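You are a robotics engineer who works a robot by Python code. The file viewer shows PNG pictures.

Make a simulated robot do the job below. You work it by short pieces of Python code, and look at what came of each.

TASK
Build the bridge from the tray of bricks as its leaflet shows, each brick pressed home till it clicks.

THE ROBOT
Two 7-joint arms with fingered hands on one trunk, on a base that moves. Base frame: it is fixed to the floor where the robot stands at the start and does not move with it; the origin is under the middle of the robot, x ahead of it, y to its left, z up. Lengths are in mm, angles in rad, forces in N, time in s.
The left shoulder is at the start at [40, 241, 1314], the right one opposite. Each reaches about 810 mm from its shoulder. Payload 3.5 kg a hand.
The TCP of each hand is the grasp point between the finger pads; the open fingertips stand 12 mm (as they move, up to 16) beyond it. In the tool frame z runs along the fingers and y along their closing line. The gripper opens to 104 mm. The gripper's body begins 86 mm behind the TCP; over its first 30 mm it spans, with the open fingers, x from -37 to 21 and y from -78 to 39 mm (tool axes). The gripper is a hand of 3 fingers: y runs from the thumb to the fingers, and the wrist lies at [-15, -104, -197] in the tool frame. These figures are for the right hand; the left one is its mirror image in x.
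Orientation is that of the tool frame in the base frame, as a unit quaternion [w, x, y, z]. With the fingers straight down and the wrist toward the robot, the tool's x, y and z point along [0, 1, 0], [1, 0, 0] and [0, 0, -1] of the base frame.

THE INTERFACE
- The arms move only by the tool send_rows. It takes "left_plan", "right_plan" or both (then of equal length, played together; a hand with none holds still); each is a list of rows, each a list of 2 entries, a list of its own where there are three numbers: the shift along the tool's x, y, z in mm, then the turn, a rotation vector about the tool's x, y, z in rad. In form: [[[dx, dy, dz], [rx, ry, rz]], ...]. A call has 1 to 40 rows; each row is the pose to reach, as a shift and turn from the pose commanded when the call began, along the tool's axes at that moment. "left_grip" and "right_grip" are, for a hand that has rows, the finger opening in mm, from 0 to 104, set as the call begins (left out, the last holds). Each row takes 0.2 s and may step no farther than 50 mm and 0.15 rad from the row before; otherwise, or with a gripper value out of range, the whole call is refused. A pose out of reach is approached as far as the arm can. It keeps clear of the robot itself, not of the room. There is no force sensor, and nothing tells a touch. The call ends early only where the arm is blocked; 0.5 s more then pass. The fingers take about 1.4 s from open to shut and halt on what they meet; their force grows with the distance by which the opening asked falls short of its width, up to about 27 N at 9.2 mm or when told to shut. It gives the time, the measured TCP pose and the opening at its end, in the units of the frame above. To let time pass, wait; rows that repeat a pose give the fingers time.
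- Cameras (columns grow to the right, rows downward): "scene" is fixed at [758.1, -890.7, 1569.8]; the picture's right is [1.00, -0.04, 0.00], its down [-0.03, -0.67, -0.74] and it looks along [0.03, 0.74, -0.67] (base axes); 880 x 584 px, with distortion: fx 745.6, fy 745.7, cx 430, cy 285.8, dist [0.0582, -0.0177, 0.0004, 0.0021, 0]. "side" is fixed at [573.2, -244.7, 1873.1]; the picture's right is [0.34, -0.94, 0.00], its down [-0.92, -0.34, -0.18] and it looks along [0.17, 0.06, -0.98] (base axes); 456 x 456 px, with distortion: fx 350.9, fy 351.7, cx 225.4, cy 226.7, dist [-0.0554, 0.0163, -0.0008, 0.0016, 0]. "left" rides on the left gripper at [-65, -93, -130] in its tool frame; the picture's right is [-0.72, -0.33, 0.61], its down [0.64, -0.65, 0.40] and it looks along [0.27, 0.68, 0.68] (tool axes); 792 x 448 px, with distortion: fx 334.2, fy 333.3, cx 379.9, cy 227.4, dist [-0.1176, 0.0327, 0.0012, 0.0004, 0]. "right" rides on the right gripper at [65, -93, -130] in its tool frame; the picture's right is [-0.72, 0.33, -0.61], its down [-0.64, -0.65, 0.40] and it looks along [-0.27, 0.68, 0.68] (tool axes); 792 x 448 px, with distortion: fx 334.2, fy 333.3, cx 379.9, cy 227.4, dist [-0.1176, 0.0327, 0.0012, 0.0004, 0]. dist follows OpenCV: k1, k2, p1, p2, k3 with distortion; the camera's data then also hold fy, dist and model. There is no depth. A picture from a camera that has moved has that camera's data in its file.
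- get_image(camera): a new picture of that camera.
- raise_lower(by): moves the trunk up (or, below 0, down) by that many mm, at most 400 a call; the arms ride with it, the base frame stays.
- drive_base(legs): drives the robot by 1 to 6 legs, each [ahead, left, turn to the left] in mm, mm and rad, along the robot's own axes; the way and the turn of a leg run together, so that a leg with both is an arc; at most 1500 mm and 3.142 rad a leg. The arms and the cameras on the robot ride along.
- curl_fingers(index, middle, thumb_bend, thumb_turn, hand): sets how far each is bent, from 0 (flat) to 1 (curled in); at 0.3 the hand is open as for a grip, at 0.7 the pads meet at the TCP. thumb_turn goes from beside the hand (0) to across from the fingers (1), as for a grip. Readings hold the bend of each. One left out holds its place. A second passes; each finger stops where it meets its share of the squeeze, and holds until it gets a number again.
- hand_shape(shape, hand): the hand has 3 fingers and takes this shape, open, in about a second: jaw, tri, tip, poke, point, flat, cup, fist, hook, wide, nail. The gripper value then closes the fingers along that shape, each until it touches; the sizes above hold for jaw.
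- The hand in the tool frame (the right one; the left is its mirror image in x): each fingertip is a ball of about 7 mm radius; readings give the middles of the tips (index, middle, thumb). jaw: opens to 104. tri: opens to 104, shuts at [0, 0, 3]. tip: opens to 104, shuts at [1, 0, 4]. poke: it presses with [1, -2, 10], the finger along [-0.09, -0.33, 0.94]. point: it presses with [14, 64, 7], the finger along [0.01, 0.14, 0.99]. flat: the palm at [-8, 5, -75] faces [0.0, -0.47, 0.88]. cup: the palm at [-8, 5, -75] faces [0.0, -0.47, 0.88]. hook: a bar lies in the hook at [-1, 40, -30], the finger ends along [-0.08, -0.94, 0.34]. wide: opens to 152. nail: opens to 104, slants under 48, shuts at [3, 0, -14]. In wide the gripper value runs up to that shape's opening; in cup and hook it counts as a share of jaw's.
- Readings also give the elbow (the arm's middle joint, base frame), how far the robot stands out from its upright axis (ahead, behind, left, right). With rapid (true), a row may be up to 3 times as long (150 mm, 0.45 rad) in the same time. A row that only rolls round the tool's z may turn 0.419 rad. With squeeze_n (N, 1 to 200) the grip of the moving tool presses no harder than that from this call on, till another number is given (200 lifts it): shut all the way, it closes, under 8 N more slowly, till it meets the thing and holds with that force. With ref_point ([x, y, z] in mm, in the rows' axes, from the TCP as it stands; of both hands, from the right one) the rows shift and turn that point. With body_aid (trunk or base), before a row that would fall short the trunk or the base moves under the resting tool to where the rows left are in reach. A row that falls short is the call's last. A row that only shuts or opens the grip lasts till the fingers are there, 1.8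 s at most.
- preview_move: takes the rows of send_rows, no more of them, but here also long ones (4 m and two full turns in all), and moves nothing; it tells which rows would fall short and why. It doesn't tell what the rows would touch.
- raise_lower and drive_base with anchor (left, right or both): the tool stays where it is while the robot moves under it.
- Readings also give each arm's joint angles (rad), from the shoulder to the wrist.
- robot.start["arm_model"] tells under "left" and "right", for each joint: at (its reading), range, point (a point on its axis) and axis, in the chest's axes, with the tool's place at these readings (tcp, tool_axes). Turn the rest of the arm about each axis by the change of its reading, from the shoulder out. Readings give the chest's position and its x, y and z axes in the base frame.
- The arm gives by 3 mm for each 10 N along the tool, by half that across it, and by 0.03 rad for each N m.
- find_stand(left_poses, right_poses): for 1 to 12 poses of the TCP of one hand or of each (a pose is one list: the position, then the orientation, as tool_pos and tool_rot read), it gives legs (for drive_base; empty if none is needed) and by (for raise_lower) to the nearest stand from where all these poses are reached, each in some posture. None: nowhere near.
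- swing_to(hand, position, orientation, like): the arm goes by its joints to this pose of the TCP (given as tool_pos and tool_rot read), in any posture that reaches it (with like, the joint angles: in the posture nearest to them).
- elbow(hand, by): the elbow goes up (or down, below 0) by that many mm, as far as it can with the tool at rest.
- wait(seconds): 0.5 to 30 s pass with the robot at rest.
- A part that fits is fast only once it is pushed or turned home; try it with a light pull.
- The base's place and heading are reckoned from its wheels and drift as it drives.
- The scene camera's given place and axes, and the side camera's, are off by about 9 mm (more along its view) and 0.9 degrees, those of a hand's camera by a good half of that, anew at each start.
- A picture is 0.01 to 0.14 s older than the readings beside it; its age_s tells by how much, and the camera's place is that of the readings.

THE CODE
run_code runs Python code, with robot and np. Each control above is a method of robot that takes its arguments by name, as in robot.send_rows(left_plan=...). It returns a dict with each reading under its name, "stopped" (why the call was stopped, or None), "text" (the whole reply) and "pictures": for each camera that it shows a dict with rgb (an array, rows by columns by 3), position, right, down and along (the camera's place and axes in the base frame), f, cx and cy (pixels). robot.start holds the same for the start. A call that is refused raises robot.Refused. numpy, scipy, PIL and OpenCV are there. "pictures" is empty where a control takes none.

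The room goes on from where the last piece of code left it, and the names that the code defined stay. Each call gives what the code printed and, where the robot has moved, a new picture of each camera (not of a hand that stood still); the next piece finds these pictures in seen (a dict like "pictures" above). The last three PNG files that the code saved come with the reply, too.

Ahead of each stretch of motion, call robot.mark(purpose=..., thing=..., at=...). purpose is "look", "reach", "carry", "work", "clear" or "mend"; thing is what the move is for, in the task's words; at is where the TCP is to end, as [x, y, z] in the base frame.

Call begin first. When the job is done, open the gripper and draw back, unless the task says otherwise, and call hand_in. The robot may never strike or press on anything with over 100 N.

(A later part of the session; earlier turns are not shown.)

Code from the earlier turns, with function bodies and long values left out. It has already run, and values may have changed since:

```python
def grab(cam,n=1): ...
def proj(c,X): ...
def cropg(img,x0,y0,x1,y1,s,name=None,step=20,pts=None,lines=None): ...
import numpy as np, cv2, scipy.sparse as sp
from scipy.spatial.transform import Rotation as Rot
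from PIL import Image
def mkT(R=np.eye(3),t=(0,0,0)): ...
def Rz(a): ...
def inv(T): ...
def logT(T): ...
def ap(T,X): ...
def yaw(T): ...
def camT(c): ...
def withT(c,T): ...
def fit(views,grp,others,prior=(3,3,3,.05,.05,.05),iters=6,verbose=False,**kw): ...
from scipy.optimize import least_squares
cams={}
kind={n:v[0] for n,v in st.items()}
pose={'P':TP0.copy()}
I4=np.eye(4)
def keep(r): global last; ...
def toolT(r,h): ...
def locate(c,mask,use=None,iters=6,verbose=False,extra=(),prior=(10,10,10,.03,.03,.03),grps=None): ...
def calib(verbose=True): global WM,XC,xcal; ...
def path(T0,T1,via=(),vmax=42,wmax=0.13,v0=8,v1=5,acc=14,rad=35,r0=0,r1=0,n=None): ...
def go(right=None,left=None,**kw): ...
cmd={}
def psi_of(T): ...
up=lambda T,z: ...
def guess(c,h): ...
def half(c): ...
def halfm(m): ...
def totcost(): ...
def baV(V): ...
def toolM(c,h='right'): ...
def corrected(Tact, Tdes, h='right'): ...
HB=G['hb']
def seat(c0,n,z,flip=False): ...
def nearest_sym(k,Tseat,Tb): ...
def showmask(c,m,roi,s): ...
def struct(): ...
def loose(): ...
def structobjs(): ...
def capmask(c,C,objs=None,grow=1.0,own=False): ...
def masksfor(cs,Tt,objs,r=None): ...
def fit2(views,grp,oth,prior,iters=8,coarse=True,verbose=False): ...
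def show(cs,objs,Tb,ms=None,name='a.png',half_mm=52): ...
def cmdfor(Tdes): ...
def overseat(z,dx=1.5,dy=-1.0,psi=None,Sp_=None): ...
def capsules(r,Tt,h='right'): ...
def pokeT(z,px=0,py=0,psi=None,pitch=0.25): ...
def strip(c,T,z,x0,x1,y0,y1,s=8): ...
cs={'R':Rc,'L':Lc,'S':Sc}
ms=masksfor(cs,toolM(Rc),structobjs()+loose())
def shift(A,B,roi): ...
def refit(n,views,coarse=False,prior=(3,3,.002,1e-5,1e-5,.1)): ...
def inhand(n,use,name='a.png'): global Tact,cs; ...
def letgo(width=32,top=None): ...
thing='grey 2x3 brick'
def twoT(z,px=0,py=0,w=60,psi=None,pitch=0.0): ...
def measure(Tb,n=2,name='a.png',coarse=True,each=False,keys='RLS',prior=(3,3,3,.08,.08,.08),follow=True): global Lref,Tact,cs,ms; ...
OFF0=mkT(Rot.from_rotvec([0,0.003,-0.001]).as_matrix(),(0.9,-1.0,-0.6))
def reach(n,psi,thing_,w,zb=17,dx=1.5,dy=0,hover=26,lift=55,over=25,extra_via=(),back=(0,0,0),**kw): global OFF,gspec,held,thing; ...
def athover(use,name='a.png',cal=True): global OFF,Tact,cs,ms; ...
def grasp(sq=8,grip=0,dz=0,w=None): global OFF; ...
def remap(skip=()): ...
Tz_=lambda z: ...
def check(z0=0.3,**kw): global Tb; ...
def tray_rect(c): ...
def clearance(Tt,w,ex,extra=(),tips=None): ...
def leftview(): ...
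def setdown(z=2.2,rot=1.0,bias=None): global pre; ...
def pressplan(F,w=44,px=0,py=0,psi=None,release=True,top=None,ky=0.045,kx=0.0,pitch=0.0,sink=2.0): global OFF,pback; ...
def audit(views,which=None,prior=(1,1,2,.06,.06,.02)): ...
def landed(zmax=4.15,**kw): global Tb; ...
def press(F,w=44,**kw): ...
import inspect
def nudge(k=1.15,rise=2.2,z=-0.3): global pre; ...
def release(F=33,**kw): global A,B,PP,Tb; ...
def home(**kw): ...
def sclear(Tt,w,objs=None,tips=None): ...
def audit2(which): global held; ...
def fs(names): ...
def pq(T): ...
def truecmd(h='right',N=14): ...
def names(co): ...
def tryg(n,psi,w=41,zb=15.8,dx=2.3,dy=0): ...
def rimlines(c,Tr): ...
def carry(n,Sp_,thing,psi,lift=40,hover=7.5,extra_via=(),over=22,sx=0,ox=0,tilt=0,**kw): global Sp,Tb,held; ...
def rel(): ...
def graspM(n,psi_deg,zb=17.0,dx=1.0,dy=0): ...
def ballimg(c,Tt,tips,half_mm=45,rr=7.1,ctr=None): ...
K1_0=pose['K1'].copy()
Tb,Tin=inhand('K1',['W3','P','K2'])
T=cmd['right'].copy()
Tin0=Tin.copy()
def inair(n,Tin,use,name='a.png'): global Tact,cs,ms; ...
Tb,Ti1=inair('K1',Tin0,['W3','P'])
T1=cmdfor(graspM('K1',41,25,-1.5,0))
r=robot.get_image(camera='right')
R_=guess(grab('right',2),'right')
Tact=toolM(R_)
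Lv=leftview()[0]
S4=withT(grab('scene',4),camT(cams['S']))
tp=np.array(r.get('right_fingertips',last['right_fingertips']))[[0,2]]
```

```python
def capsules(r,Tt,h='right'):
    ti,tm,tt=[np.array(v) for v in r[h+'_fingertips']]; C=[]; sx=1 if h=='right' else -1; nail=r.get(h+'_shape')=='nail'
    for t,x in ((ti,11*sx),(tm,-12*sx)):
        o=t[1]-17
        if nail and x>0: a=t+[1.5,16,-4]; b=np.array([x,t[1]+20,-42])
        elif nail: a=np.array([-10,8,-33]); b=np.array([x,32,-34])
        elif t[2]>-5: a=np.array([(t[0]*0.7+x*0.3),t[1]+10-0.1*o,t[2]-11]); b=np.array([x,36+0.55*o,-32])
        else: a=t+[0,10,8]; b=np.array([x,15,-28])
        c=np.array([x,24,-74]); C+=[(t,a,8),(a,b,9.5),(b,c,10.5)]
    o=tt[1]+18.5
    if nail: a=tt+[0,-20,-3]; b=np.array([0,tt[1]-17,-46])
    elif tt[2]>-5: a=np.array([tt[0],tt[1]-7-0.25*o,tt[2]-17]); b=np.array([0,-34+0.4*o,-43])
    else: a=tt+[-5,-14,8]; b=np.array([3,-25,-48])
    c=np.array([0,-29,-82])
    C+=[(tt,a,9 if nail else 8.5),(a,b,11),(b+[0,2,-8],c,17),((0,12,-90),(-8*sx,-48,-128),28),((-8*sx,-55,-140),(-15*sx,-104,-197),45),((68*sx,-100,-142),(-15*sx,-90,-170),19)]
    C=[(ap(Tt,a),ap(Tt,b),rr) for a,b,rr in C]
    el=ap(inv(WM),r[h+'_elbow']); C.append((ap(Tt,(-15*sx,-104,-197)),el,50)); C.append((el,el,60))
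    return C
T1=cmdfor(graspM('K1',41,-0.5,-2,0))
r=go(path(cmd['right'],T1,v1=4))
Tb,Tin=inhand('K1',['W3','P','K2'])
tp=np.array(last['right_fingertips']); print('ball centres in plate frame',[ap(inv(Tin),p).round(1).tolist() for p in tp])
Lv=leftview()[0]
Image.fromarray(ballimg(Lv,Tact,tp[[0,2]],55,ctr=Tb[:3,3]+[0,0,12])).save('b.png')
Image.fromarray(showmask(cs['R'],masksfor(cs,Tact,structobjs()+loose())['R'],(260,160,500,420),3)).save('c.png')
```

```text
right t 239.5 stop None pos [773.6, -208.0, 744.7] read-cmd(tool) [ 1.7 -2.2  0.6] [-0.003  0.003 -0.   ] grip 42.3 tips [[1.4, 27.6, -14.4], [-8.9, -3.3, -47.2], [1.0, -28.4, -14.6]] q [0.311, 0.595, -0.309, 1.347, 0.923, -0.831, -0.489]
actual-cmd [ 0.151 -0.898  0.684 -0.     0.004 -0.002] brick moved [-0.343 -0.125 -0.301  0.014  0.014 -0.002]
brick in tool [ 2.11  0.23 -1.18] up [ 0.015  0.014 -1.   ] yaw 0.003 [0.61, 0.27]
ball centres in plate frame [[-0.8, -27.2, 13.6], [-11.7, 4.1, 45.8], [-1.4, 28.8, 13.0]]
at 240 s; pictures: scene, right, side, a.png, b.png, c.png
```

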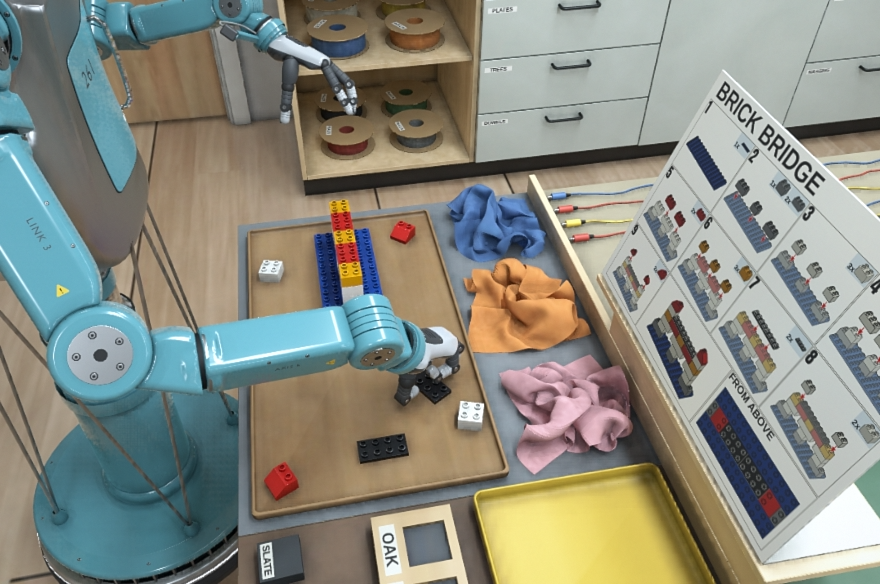

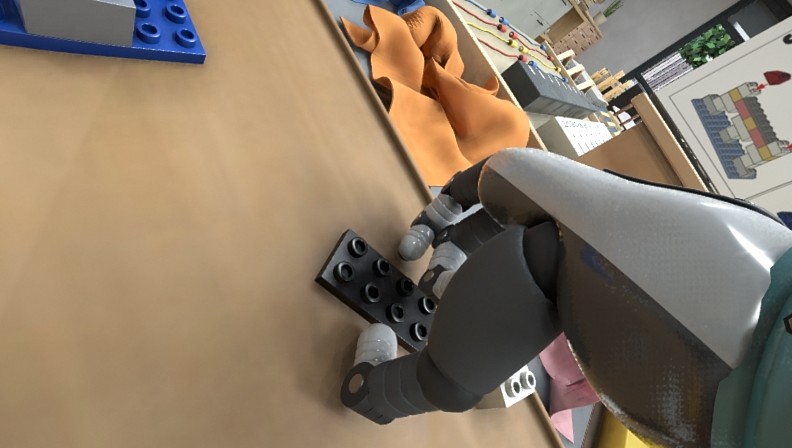

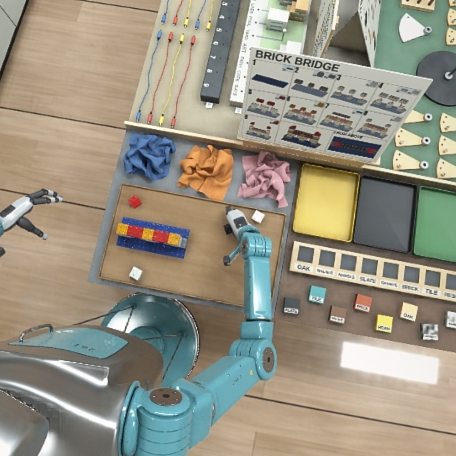

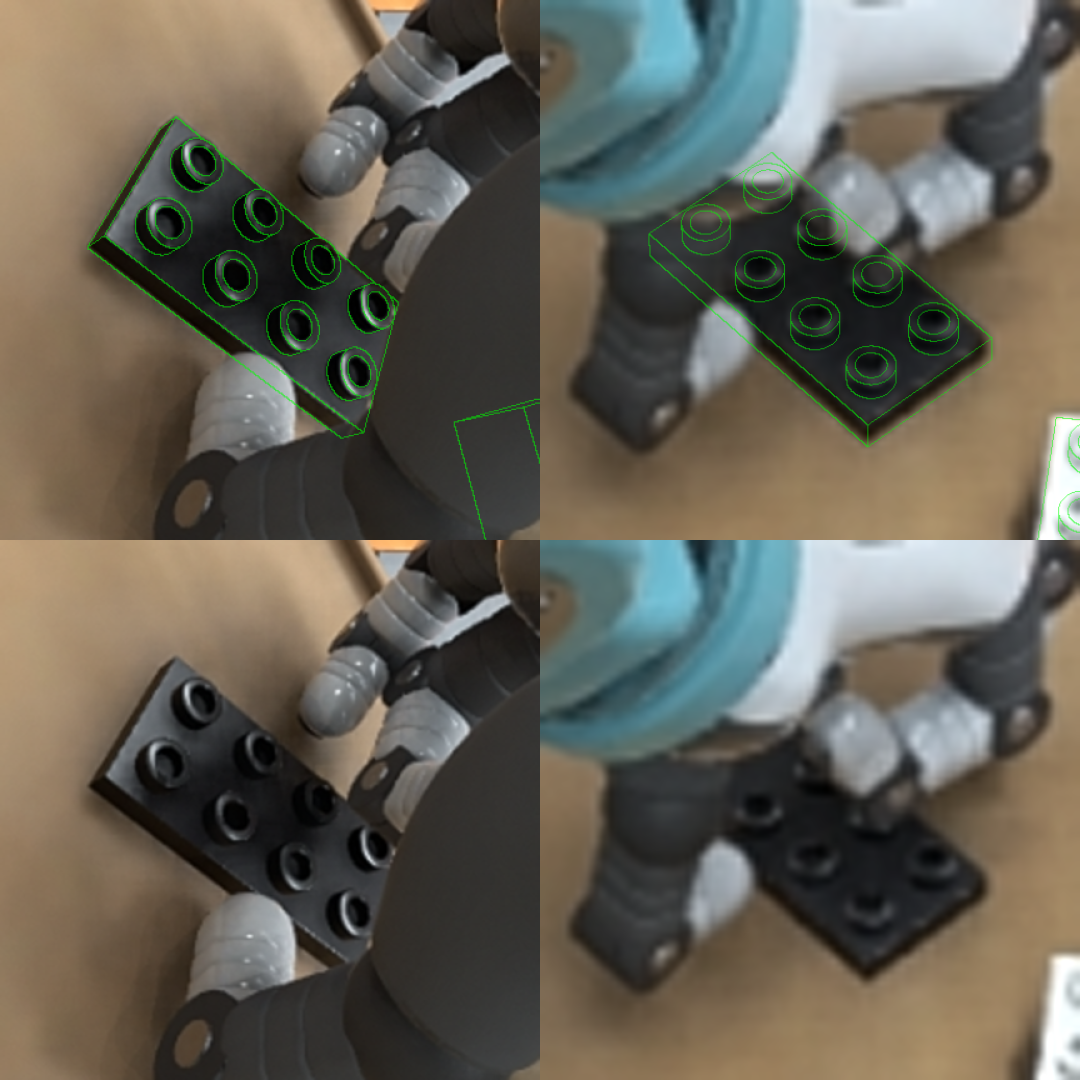

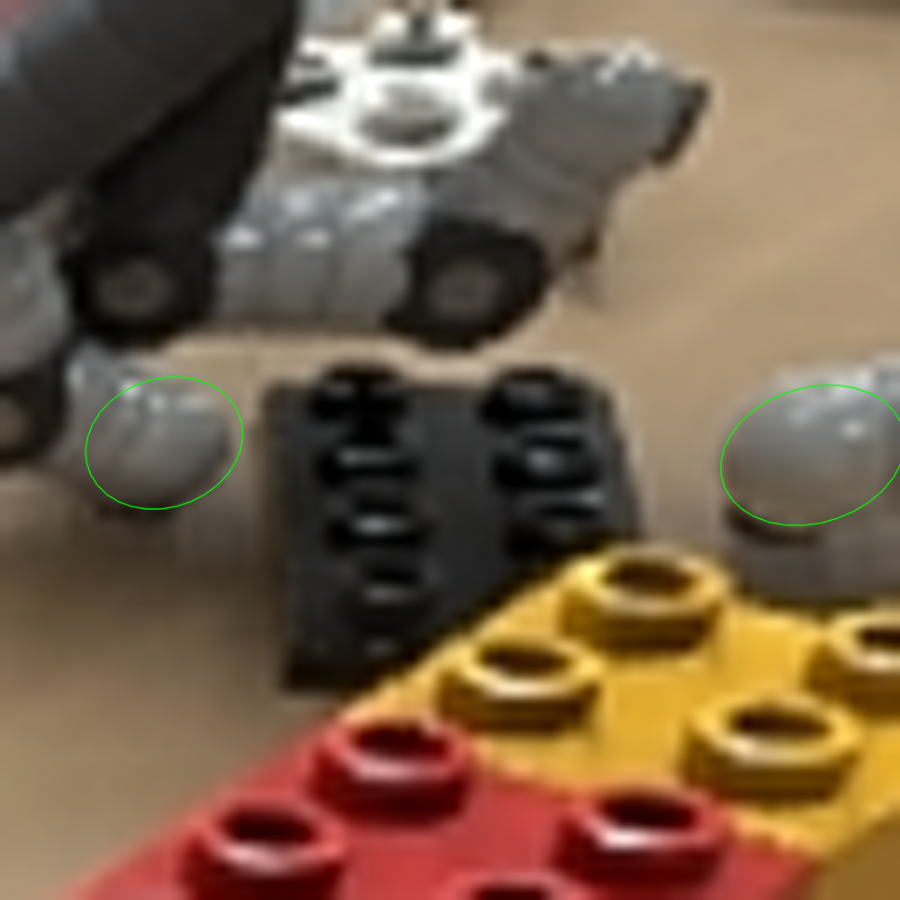

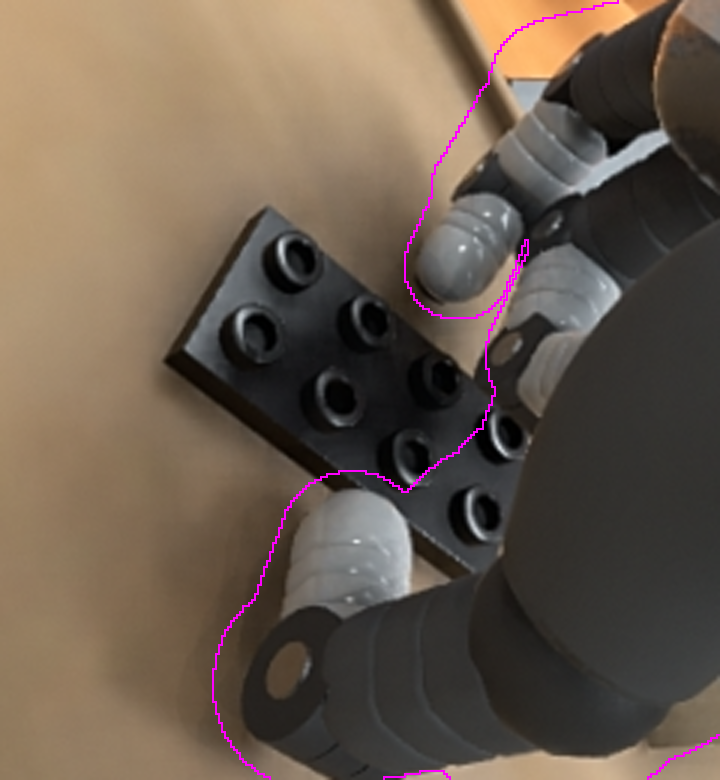

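```python
T=up(cmd['right'],-5.6)
r=go([up(cmd['right'],-3.5),T]); print(logT(inv(cmd['right'])@toolT(last,'right')).round(3))
r=go([T],right_grip=0,squeeze_n=6)
Tb,Tin=inhand('K1',['W3','P','K2'])
tp=np.array(last['right_fingertips']); print('ball centres in plate frame',[ap(inv(Tin),p).round(1).tolist() for p in tp])
Lv=leftview()[0]
Image.fromarray(ballimg(Lv,Tact,tp[[0,2]],55,ctr=Tb[:3,3]+[0,0,12])).save('b.png')
```

```text
right t 240.9 stop None pos [772.9, -207.7, 740.1] read-cmd(tool) [ 2.4 -2.5 -0.4] [-0.003  0.002  0.   ] grip 42.8 tips [[1.4, 27.6, -14.4], [-8.9, -3.3, -47.2], [1.0, -28.4, -14.6]] q [0.309, 0.588, -0.312, 1.33, 0.927, -0.815, -0.503]
[ 2.375 -2.493 -0.379 -0.003  0.002  0.   ]
right t 242.5 stop None pos [773.7, -207.7, 739.4] read-cmd(tool) [ 1.9 -1.9  0.3] [-0.002  0.001 -0.   ] grip 26.8 tips [[1.8, 19.5, -14.3], [-9.2, -2.7, -52.3], [1.8, -21.8, -15.5]] q [0.309, 0.588, -0.312, 1.33, 0.927, -0.819, -0.501]
actual-cmd [ 1.013 -1.77  -0.131  0.001  0.005 -0.004] brick moved [-0.51   1.055 -0.195  0.014  0.013  0.008]
brick in tool [ 1.09 -0.08 -6.07] up [ 0.015  0.013 -1.   ] yaw -0.005 [0.56, 0.33]
ball centres in plate frame [[0.5, -19.5, 8.5], [-11.0, 3.3, 46.0], [0.7, 21.8, 9.1]]
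at 242 s; pictures: scene, right, side, a.png, b.png
```

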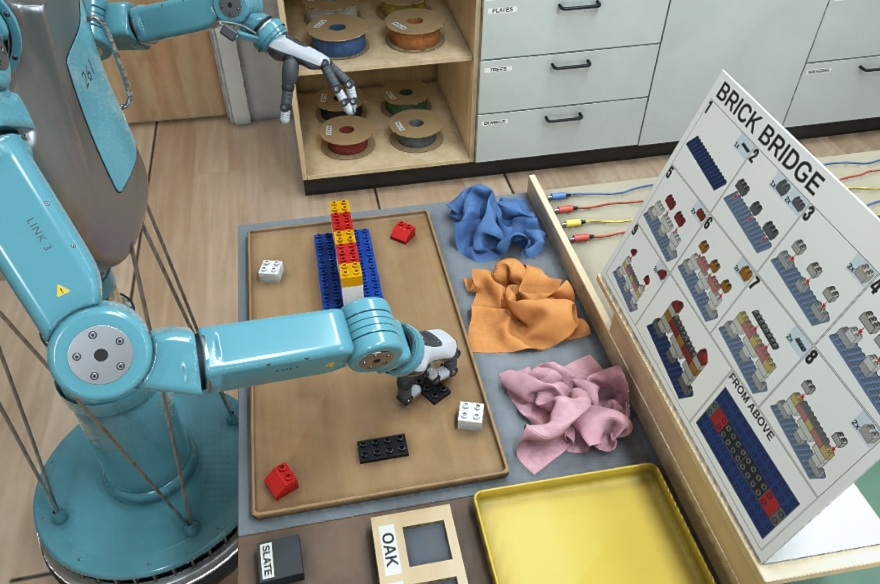

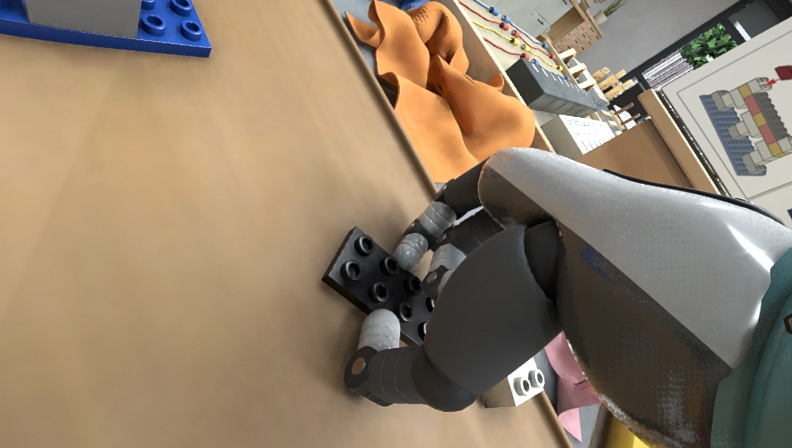

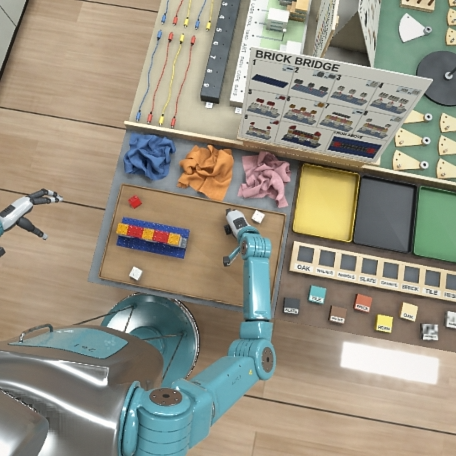

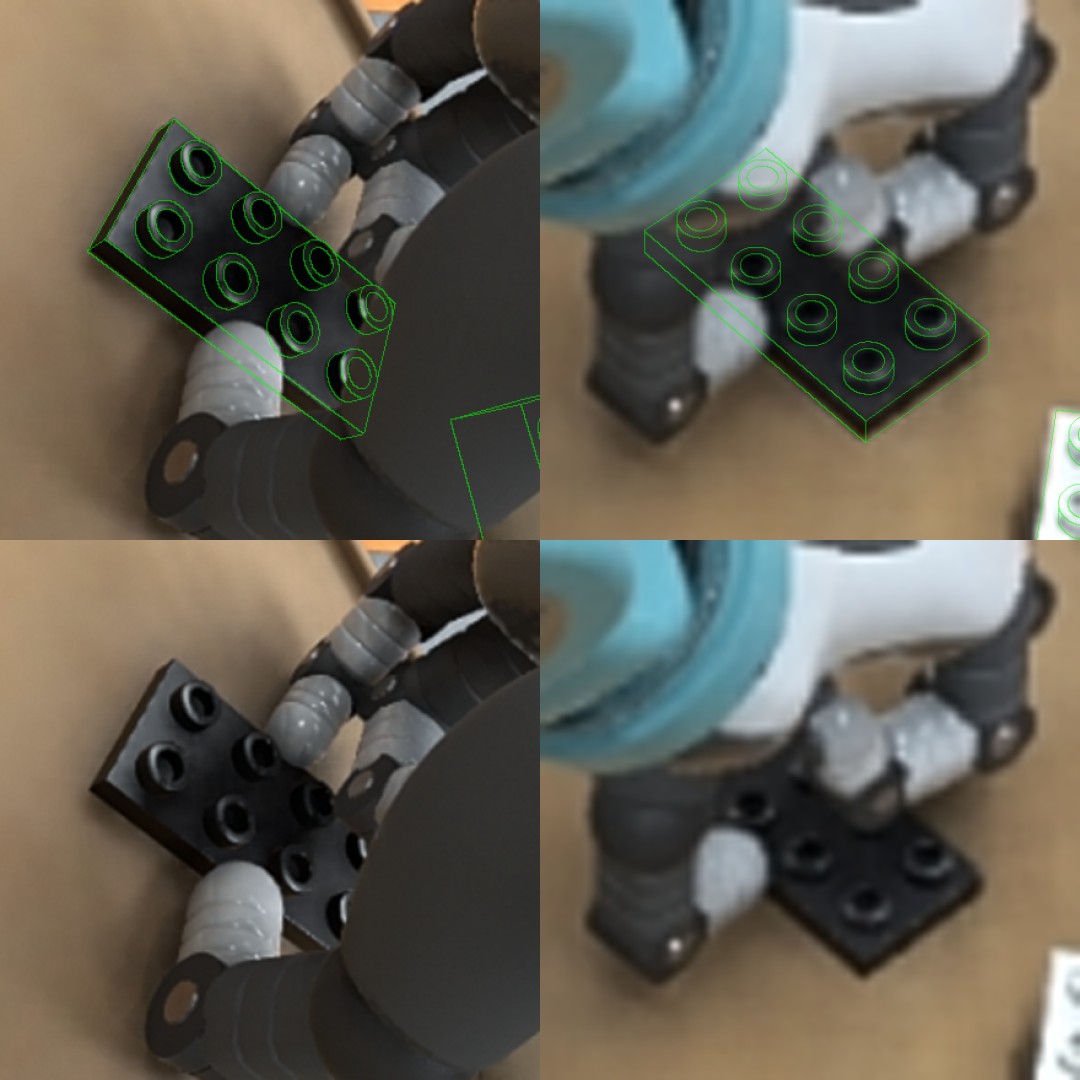

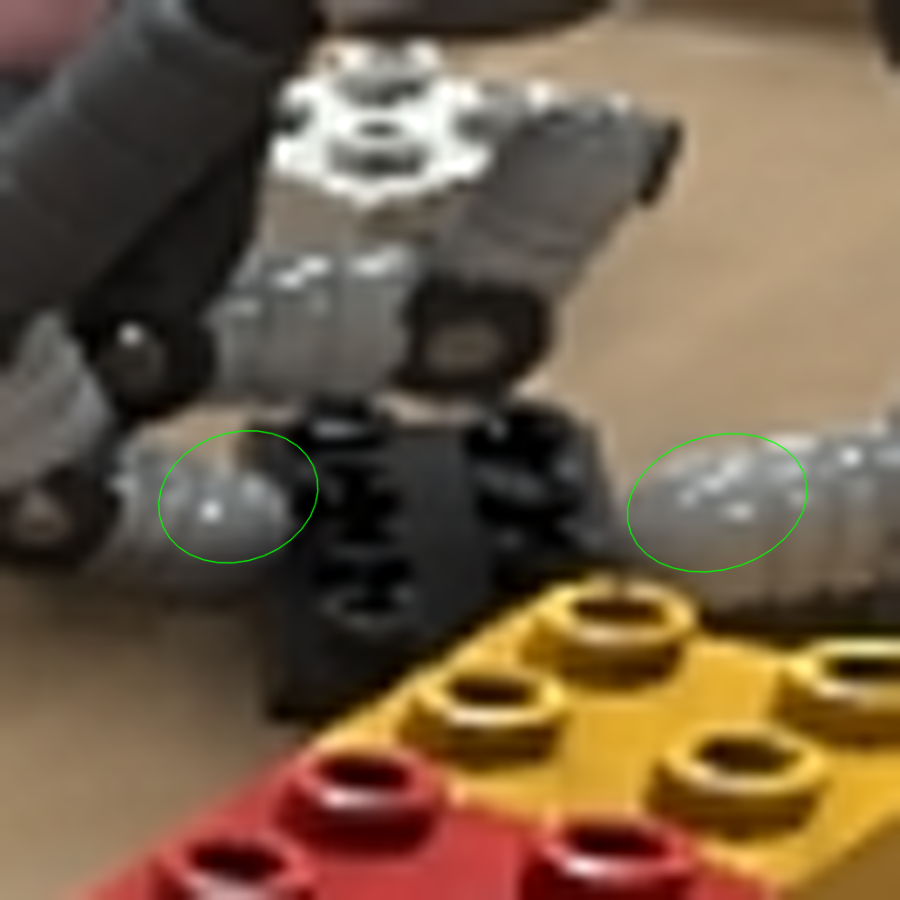

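```python
T=cmd['right'].copy(); Tin0=Tin.copy()
robot.mark(purpose='carry',thing=thing,at=(WM@pose['P']@seat(7,4,4*HB))[:3,3].round().tolist())
r=go([up(T,8),up(T,16)])
c=withT(grab('scene',2),camT(cams['S'])); m=capmask(c,capsules(last,inv(WM)@toolT(last,'right')),structobjs()+loose(),grow=2)
Tp,Ls,_=fit2([(c,m)],struct(),loose(),prior=(4,4,.002,1e-5,1e-5,.03)); print('plate moved',logT(inv(pose['P'])@Tp).round(3)); pose['P']=Tp
print(refit('W3',[(c,m)],prior=(2,2,.002,1e-5,1e-5,.02)))
Tb,Ti1=inair('K1',Tin0,['W3','P'])
tp=np.array(last['right_fingertips']); print('ball centres in plate frame',[ap(inv(Ti1),p).round(1).tolist() for p in tp])
Lv=leftview()[0]
Image.fromarray(ballimg(Lv,Tact,tp[[0,2]],55,ctr=Tb[:3,3]+[0,0,12])).save('b.png')
```

```text
right t 243.5 stop None pos [773.6, -207.8, 754.3] read-cmd(tool) [ 1.9 -2.   1.4] [-0.002  0.001 -0.   ] grip 25.4 tips [[2.5, 19.7, -12.8], [-9.4, -3.0, -58.1], [1.9, -22.0, -13.6]] q [0.304, 0.609, -0.304, 1.388, 0.916, -0.853, -0.461]
plate moved [-0.054  0.088 -0.    -0.     0.     0.   ]
([-0.2, -0.0], np.float64(0.009), [0.45])
cost 0.73 height 2.1 in tool [-2.14  1.89  6.29] change [ -3.053  -2.113 -12.387  -0.058   0.296  -0.034]
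ball centres in plate frame [[-0.8, -18.6, 18.8], [-26.7, 1.6, 59.2], [-3.0, 22.9, 21.1]]
at 244 s; pictures: scene, right, side, a.png, b.png
```

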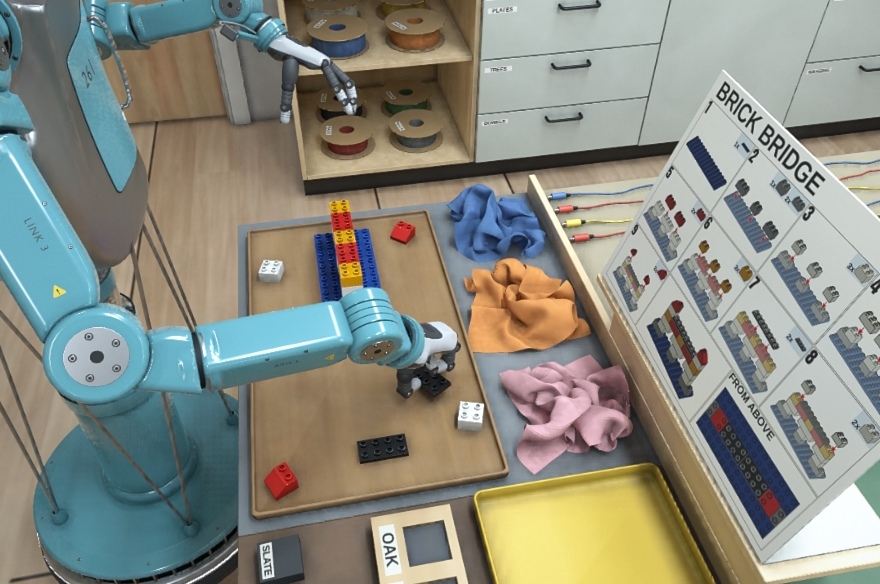

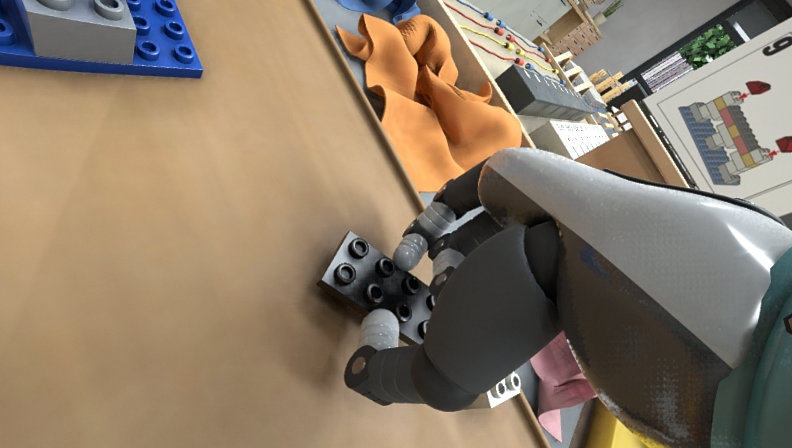

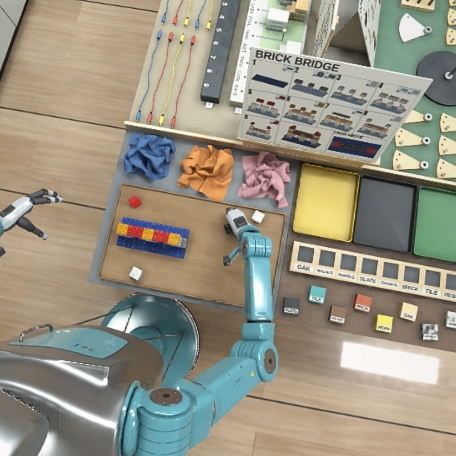

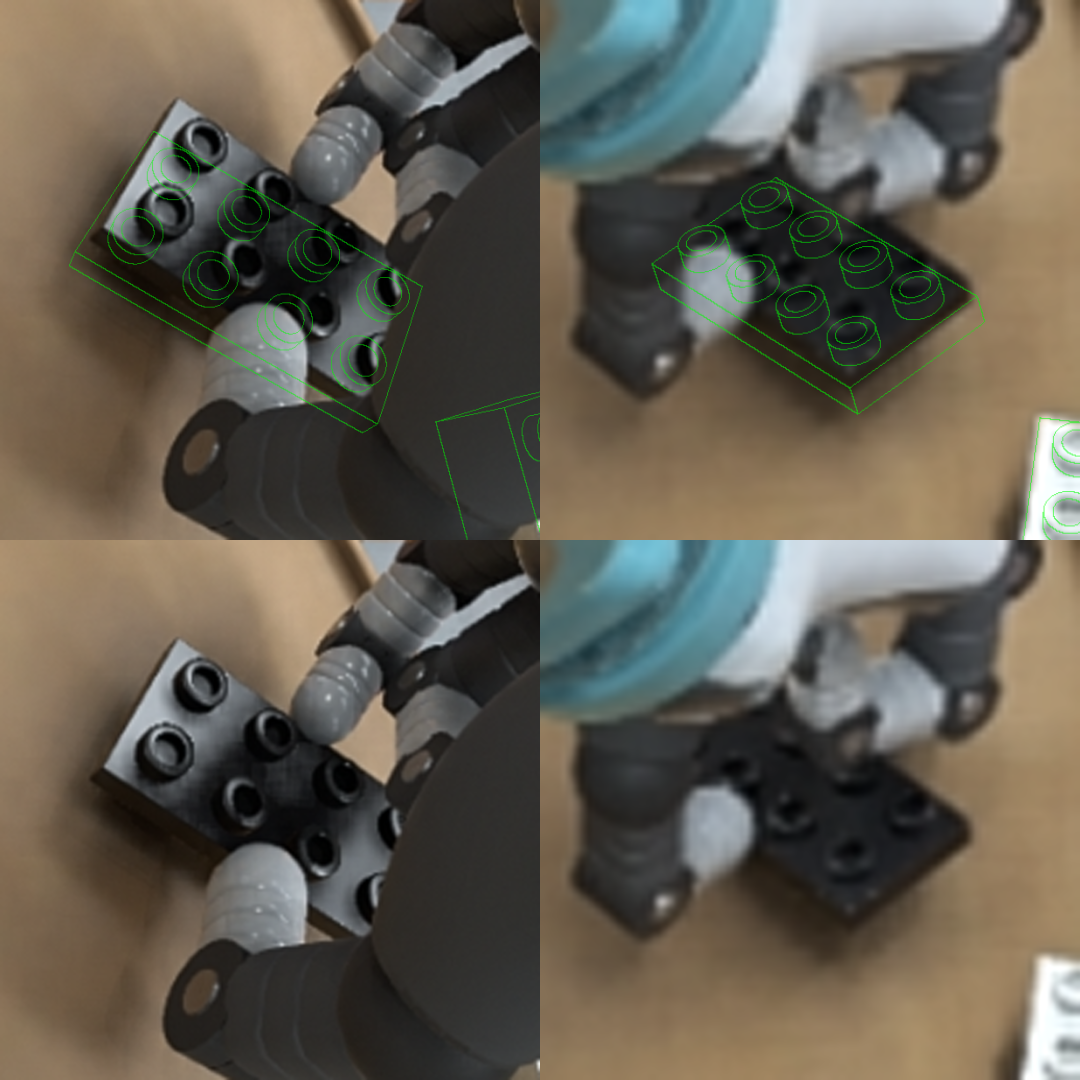

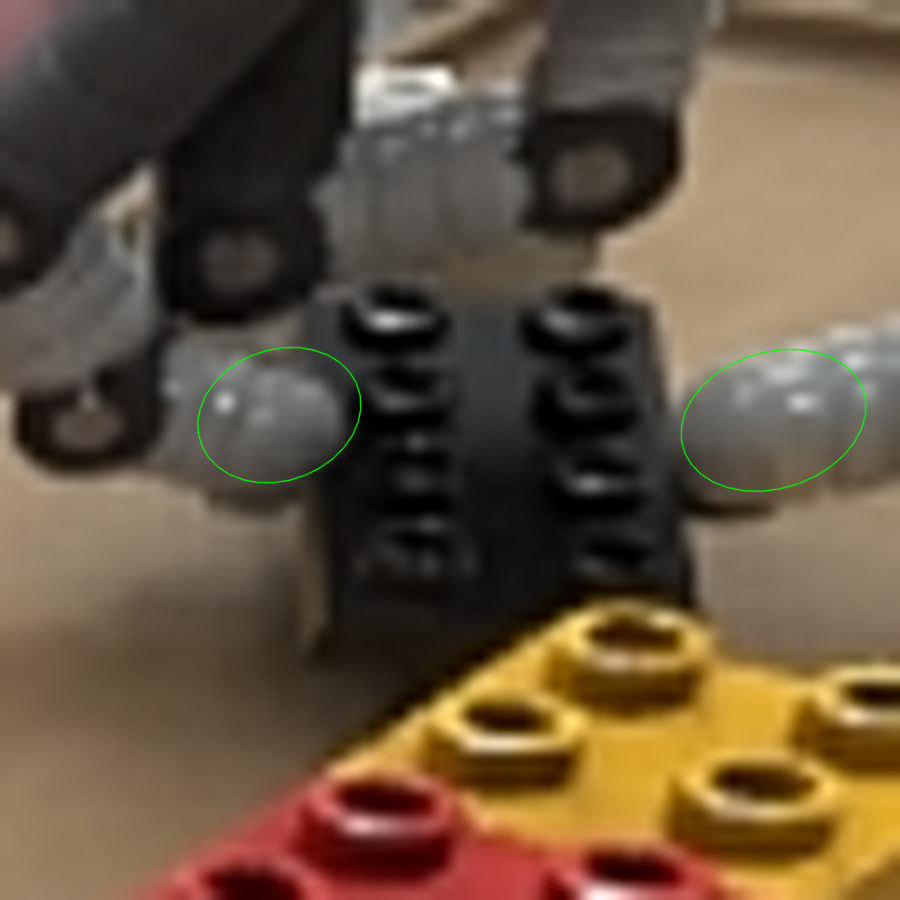

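```python
def multifit(n,Tin,views,tilts=(-0.4,-0.3,-0.2,-0.1,0,0.1,0.2,0.3),dz=(0,2),pz=6):
    oth=structobjs()+[(kind[m],pose[m]) for m in pose if m not in ('P',n)]; out=[]
    for t in tilts:
        for z in dz:
            T0=Tact@mkT(t=(0,0,z))@Tin@mkT(t=(0,0,pz))@mkT(Rot.from_rotvec([0,t,0]).as_matrix())@mkT(t=(0,0,-pz))
            Tb,Ls,C=fit2(views,(T0,[(kind[n],I4)]),oth,prior=(2,2,2,.06,.08,.06)); c=[round(l['cost'],2) for l in Ls if l]
            out.append((np.mean(c),c,t,z,Tb))
    out.sort(key=lambda o:o[0])
    for o in out[:4]: print(o[1],o[2],o[3],logT(inv(Tin)@inv(Tact)@o[4]).round(3))
    return out[0][4],oth
R_=grab('right',3); cs={'R':guess(R_,'right'),'S':withT(grab('scene',3),camT(cams['S']))}
oth=structobjs()+[(kind[m],pose[m]) for m in pose if m not in ('P','K1')]
ms=masksfor(cs,toolM(cs['R']),oth+[(kind['K1'],toolM(cs['R'])@Tin0)])
cs['R'],_=locate(cs['R'],ms['R'],use=['W3','P'],extra=structobjs()[1:],iters=6,prior=(2,2,2,.005,.005,.005)); Tact=toolM(cs['R'])
Tb,oth=multifit('K1',Tin0,[(cs[k],ms[k]) for k in cs]); Ti1=inv(Tact)@Tb
print('height',Tb[2,3]-pose['K1'][2,3],'balls',[ap(inv(Ti1),p).round(1).tolist() for p in tp])
show(cs,oth+[(kind['K1'],Tb)],Tb,None,'a.png')
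```

```text
[1.25, 0.32] -0.1 0 [-3.934 -0.578 -2.239 -0.057  0.105 -0.006]
[1.25, 0.32] -0.1 2 [-4.231 -0.737 -2.565 -0.056  0.12  -0.01 ]
[1.24, 0.33] 0 0 [-4.337 -0.817 -2.726 -0.057  0.127 -0.012]
[1.24, 0.33] 0 2 [-4.541 -0.948 -3.027 -0.063  0.138 -0.014]
height 12.244923191705766 balls [[4.3, -19.6, 8.7], [-13.0, 1.2, 53.1], [3.5, 22.0, 11.2]]
at 244 s; pictures: a.png
```

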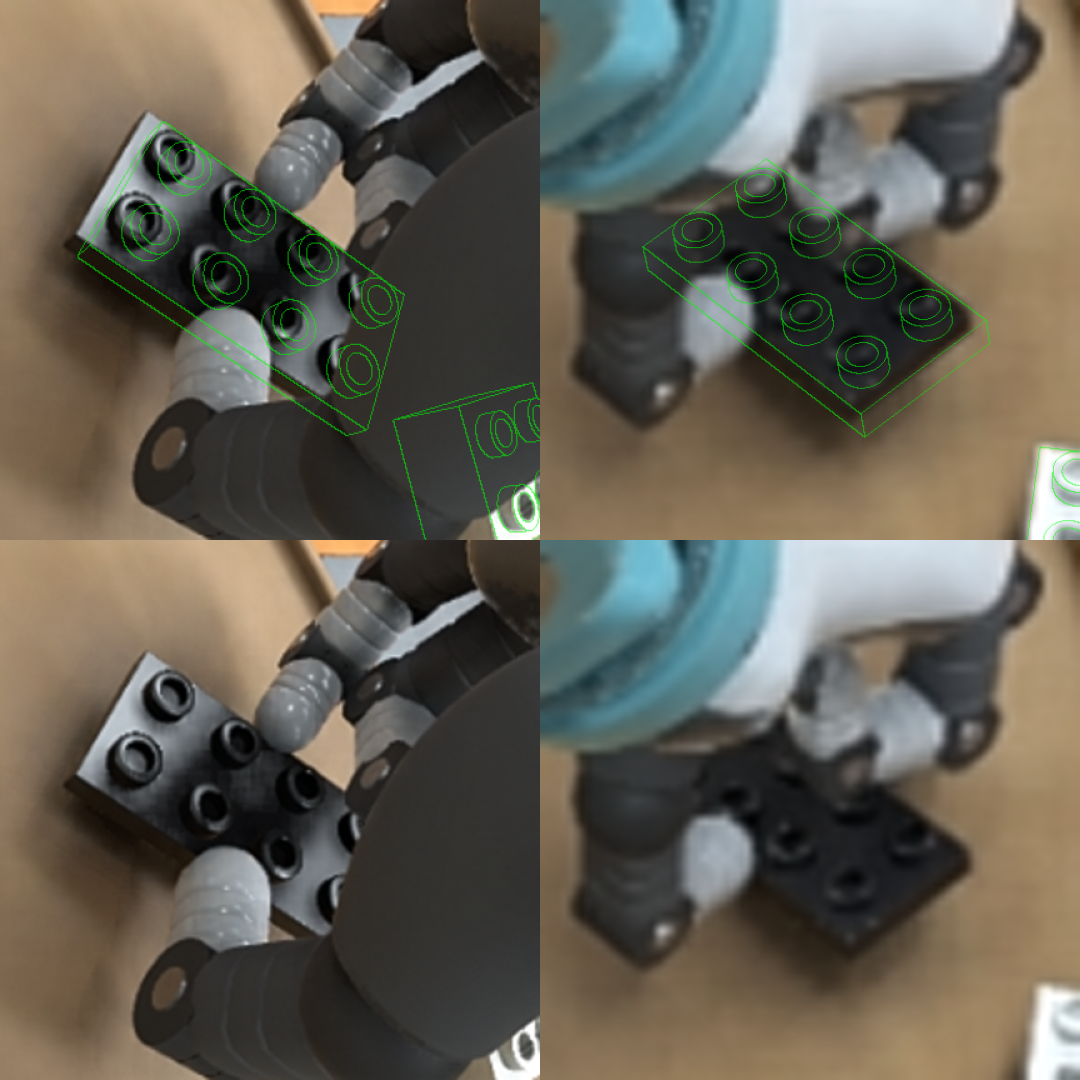

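```python
g=lambda im:(255*(im/255.)**0.55).astype(np.uint8)
cropg(g(cs['R']['rgb']),305,220,455,360,7,'a.png',step=10); cropg(g(cs['S']['rgb']),395,355,465,410,14,'b.png',step=10)
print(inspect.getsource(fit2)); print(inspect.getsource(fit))
```

```text
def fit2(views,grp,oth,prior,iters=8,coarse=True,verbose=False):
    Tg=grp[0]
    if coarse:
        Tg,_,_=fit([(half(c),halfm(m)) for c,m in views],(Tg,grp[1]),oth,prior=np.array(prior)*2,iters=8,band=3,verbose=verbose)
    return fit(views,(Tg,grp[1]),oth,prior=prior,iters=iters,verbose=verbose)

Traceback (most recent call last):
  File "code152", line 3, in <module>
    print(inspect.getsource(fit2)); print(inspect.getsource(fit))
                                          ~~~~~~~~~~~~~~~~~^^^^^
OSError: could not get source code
at 244 s; pictures: a.png, b.png
```

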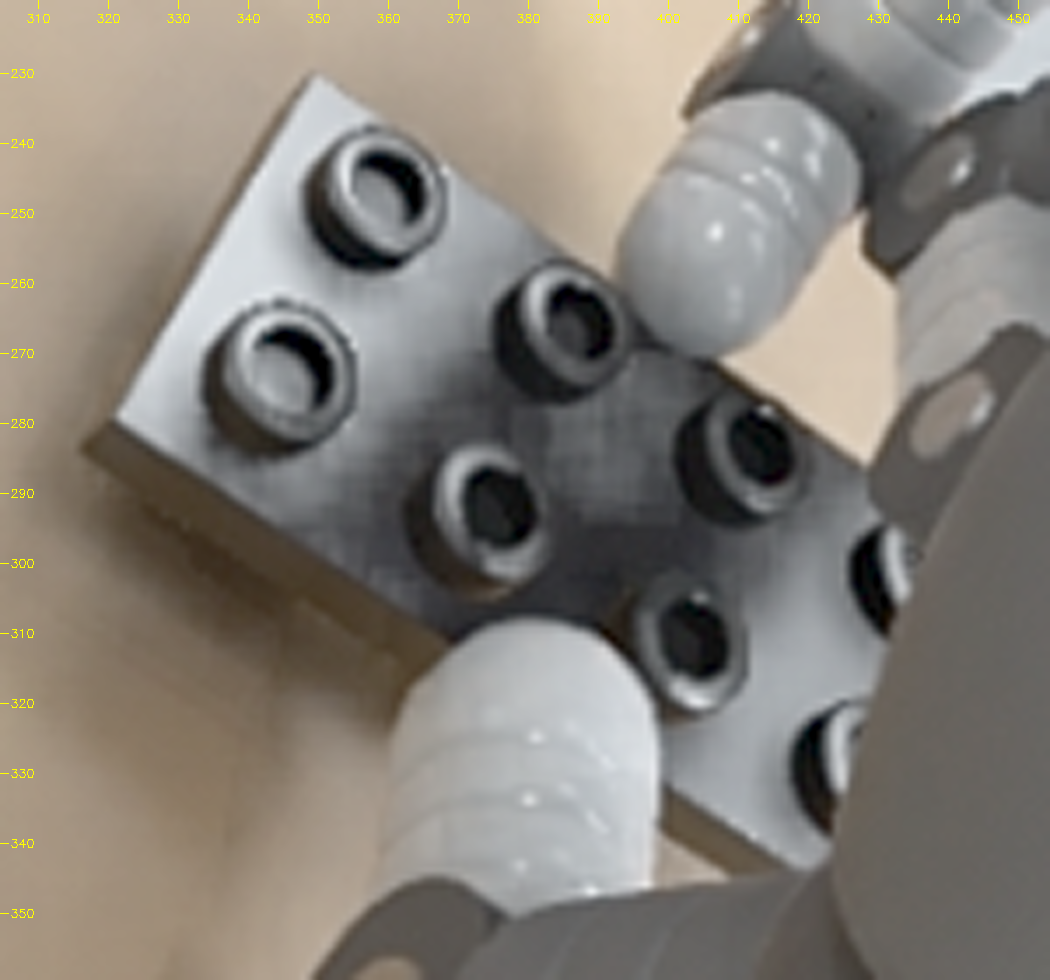

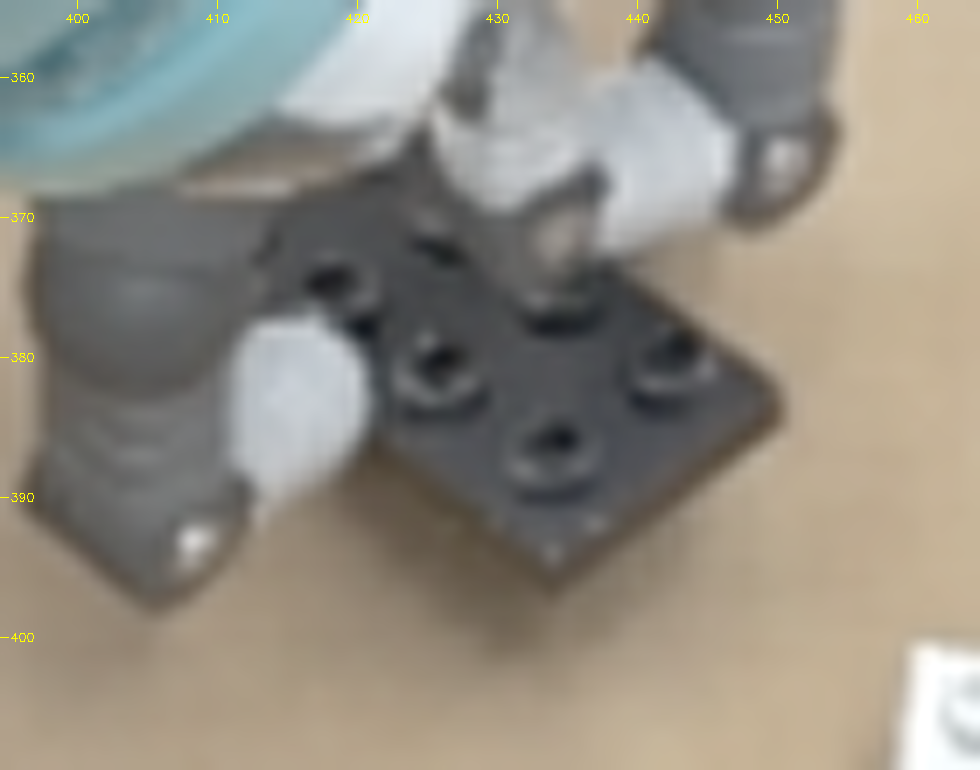

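```python
def pnp(T0,obs):
    f=lambda x:np.concatenate([(proj(c,ap(T0@mkT(Rot.from_rotvec(x[3:]).as_matrix(),x[:3]),np.array(P,float)))-np.array(U)).ravel() for c,P,U in obs])
    s=least_squares(f,np.zeros(6),x_scale=[1,1,1,.03,.03,.03]); print('rms',np.sqrt(np.mean(s.fun**2)).round(2))
    return T0@mkT(Rot.from_rotvec(s.x[3:]).as_matrix(),s.x[:3])
obs=[(cs['R'],[(24,-8,10.4),(24,8,10.4),(8,-8,10.4),(8,8,10.4),(-8,-8,10.4),(-8,8,10.4),(31.9,-15.9,6.4),(31.9,15.9,6.4),(31.9,15.9,0)],[(359.6,246.5),(346.2,272.5),(387.1,265.5),(374.8,292.8),(412.6,284.1),(403.5,310.9),(349.5,229.9),(321.2,279.2),(316.2,283.8)]),
     (cs['S'],[(-31.9,15.9,6.4),(-31.9,-15.9,6.4),(-24,8,10.4),(-24,-8,10.4),(-8,8,10.4)],[(434.0,394.5),(450.1,382.5),(434.0,386.4),(442.5,379.7),(425.8,380.6)])]
Tb=pnp(Tact@Tin0,obs); print(logT(inv(Tin0)@inv(Tact)@Tb).round(3))
Tb2,Ls,C=fit([(cs[k],ms[k]) for k in cs],(Tb,[(kind['K1'],I4)]),oth,prior=(1,1,1,.03,.03,.03),iters=8); print(logT(inv(Tin0)@inv(Tact)@Tb2).round(3),[round(l['cost'],2) for l in Ls if l])
Ti1=inv(Tact)@Tb; print('height',Tb[2,3]-pose['K1'][2,3],'balls',[ap(inv(Ti1),p).round(1).tolist() for p in tp])
show(cs,oth+[(kind['K1'],Tb)],Tb,None,'a.png'); show(cs,oth+[(kind['K1'],Tb2)],Tb2,None,'b.png')
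```

```text
rms 0.44
[-0.365 -0.188 -2.091 -0.031  0.1    0.002]
[-0.232  0.032 -1.722 -0.03   0.108 -0.   ] [1.18, 0.22]
height 12.320762856701549 balls [[0.6, -19.8, 8.6], [-16.2, 2.2, 52.7], [0.3, 21.9, 10.1]]
at 244 s; pictures: a.png, b.png
```

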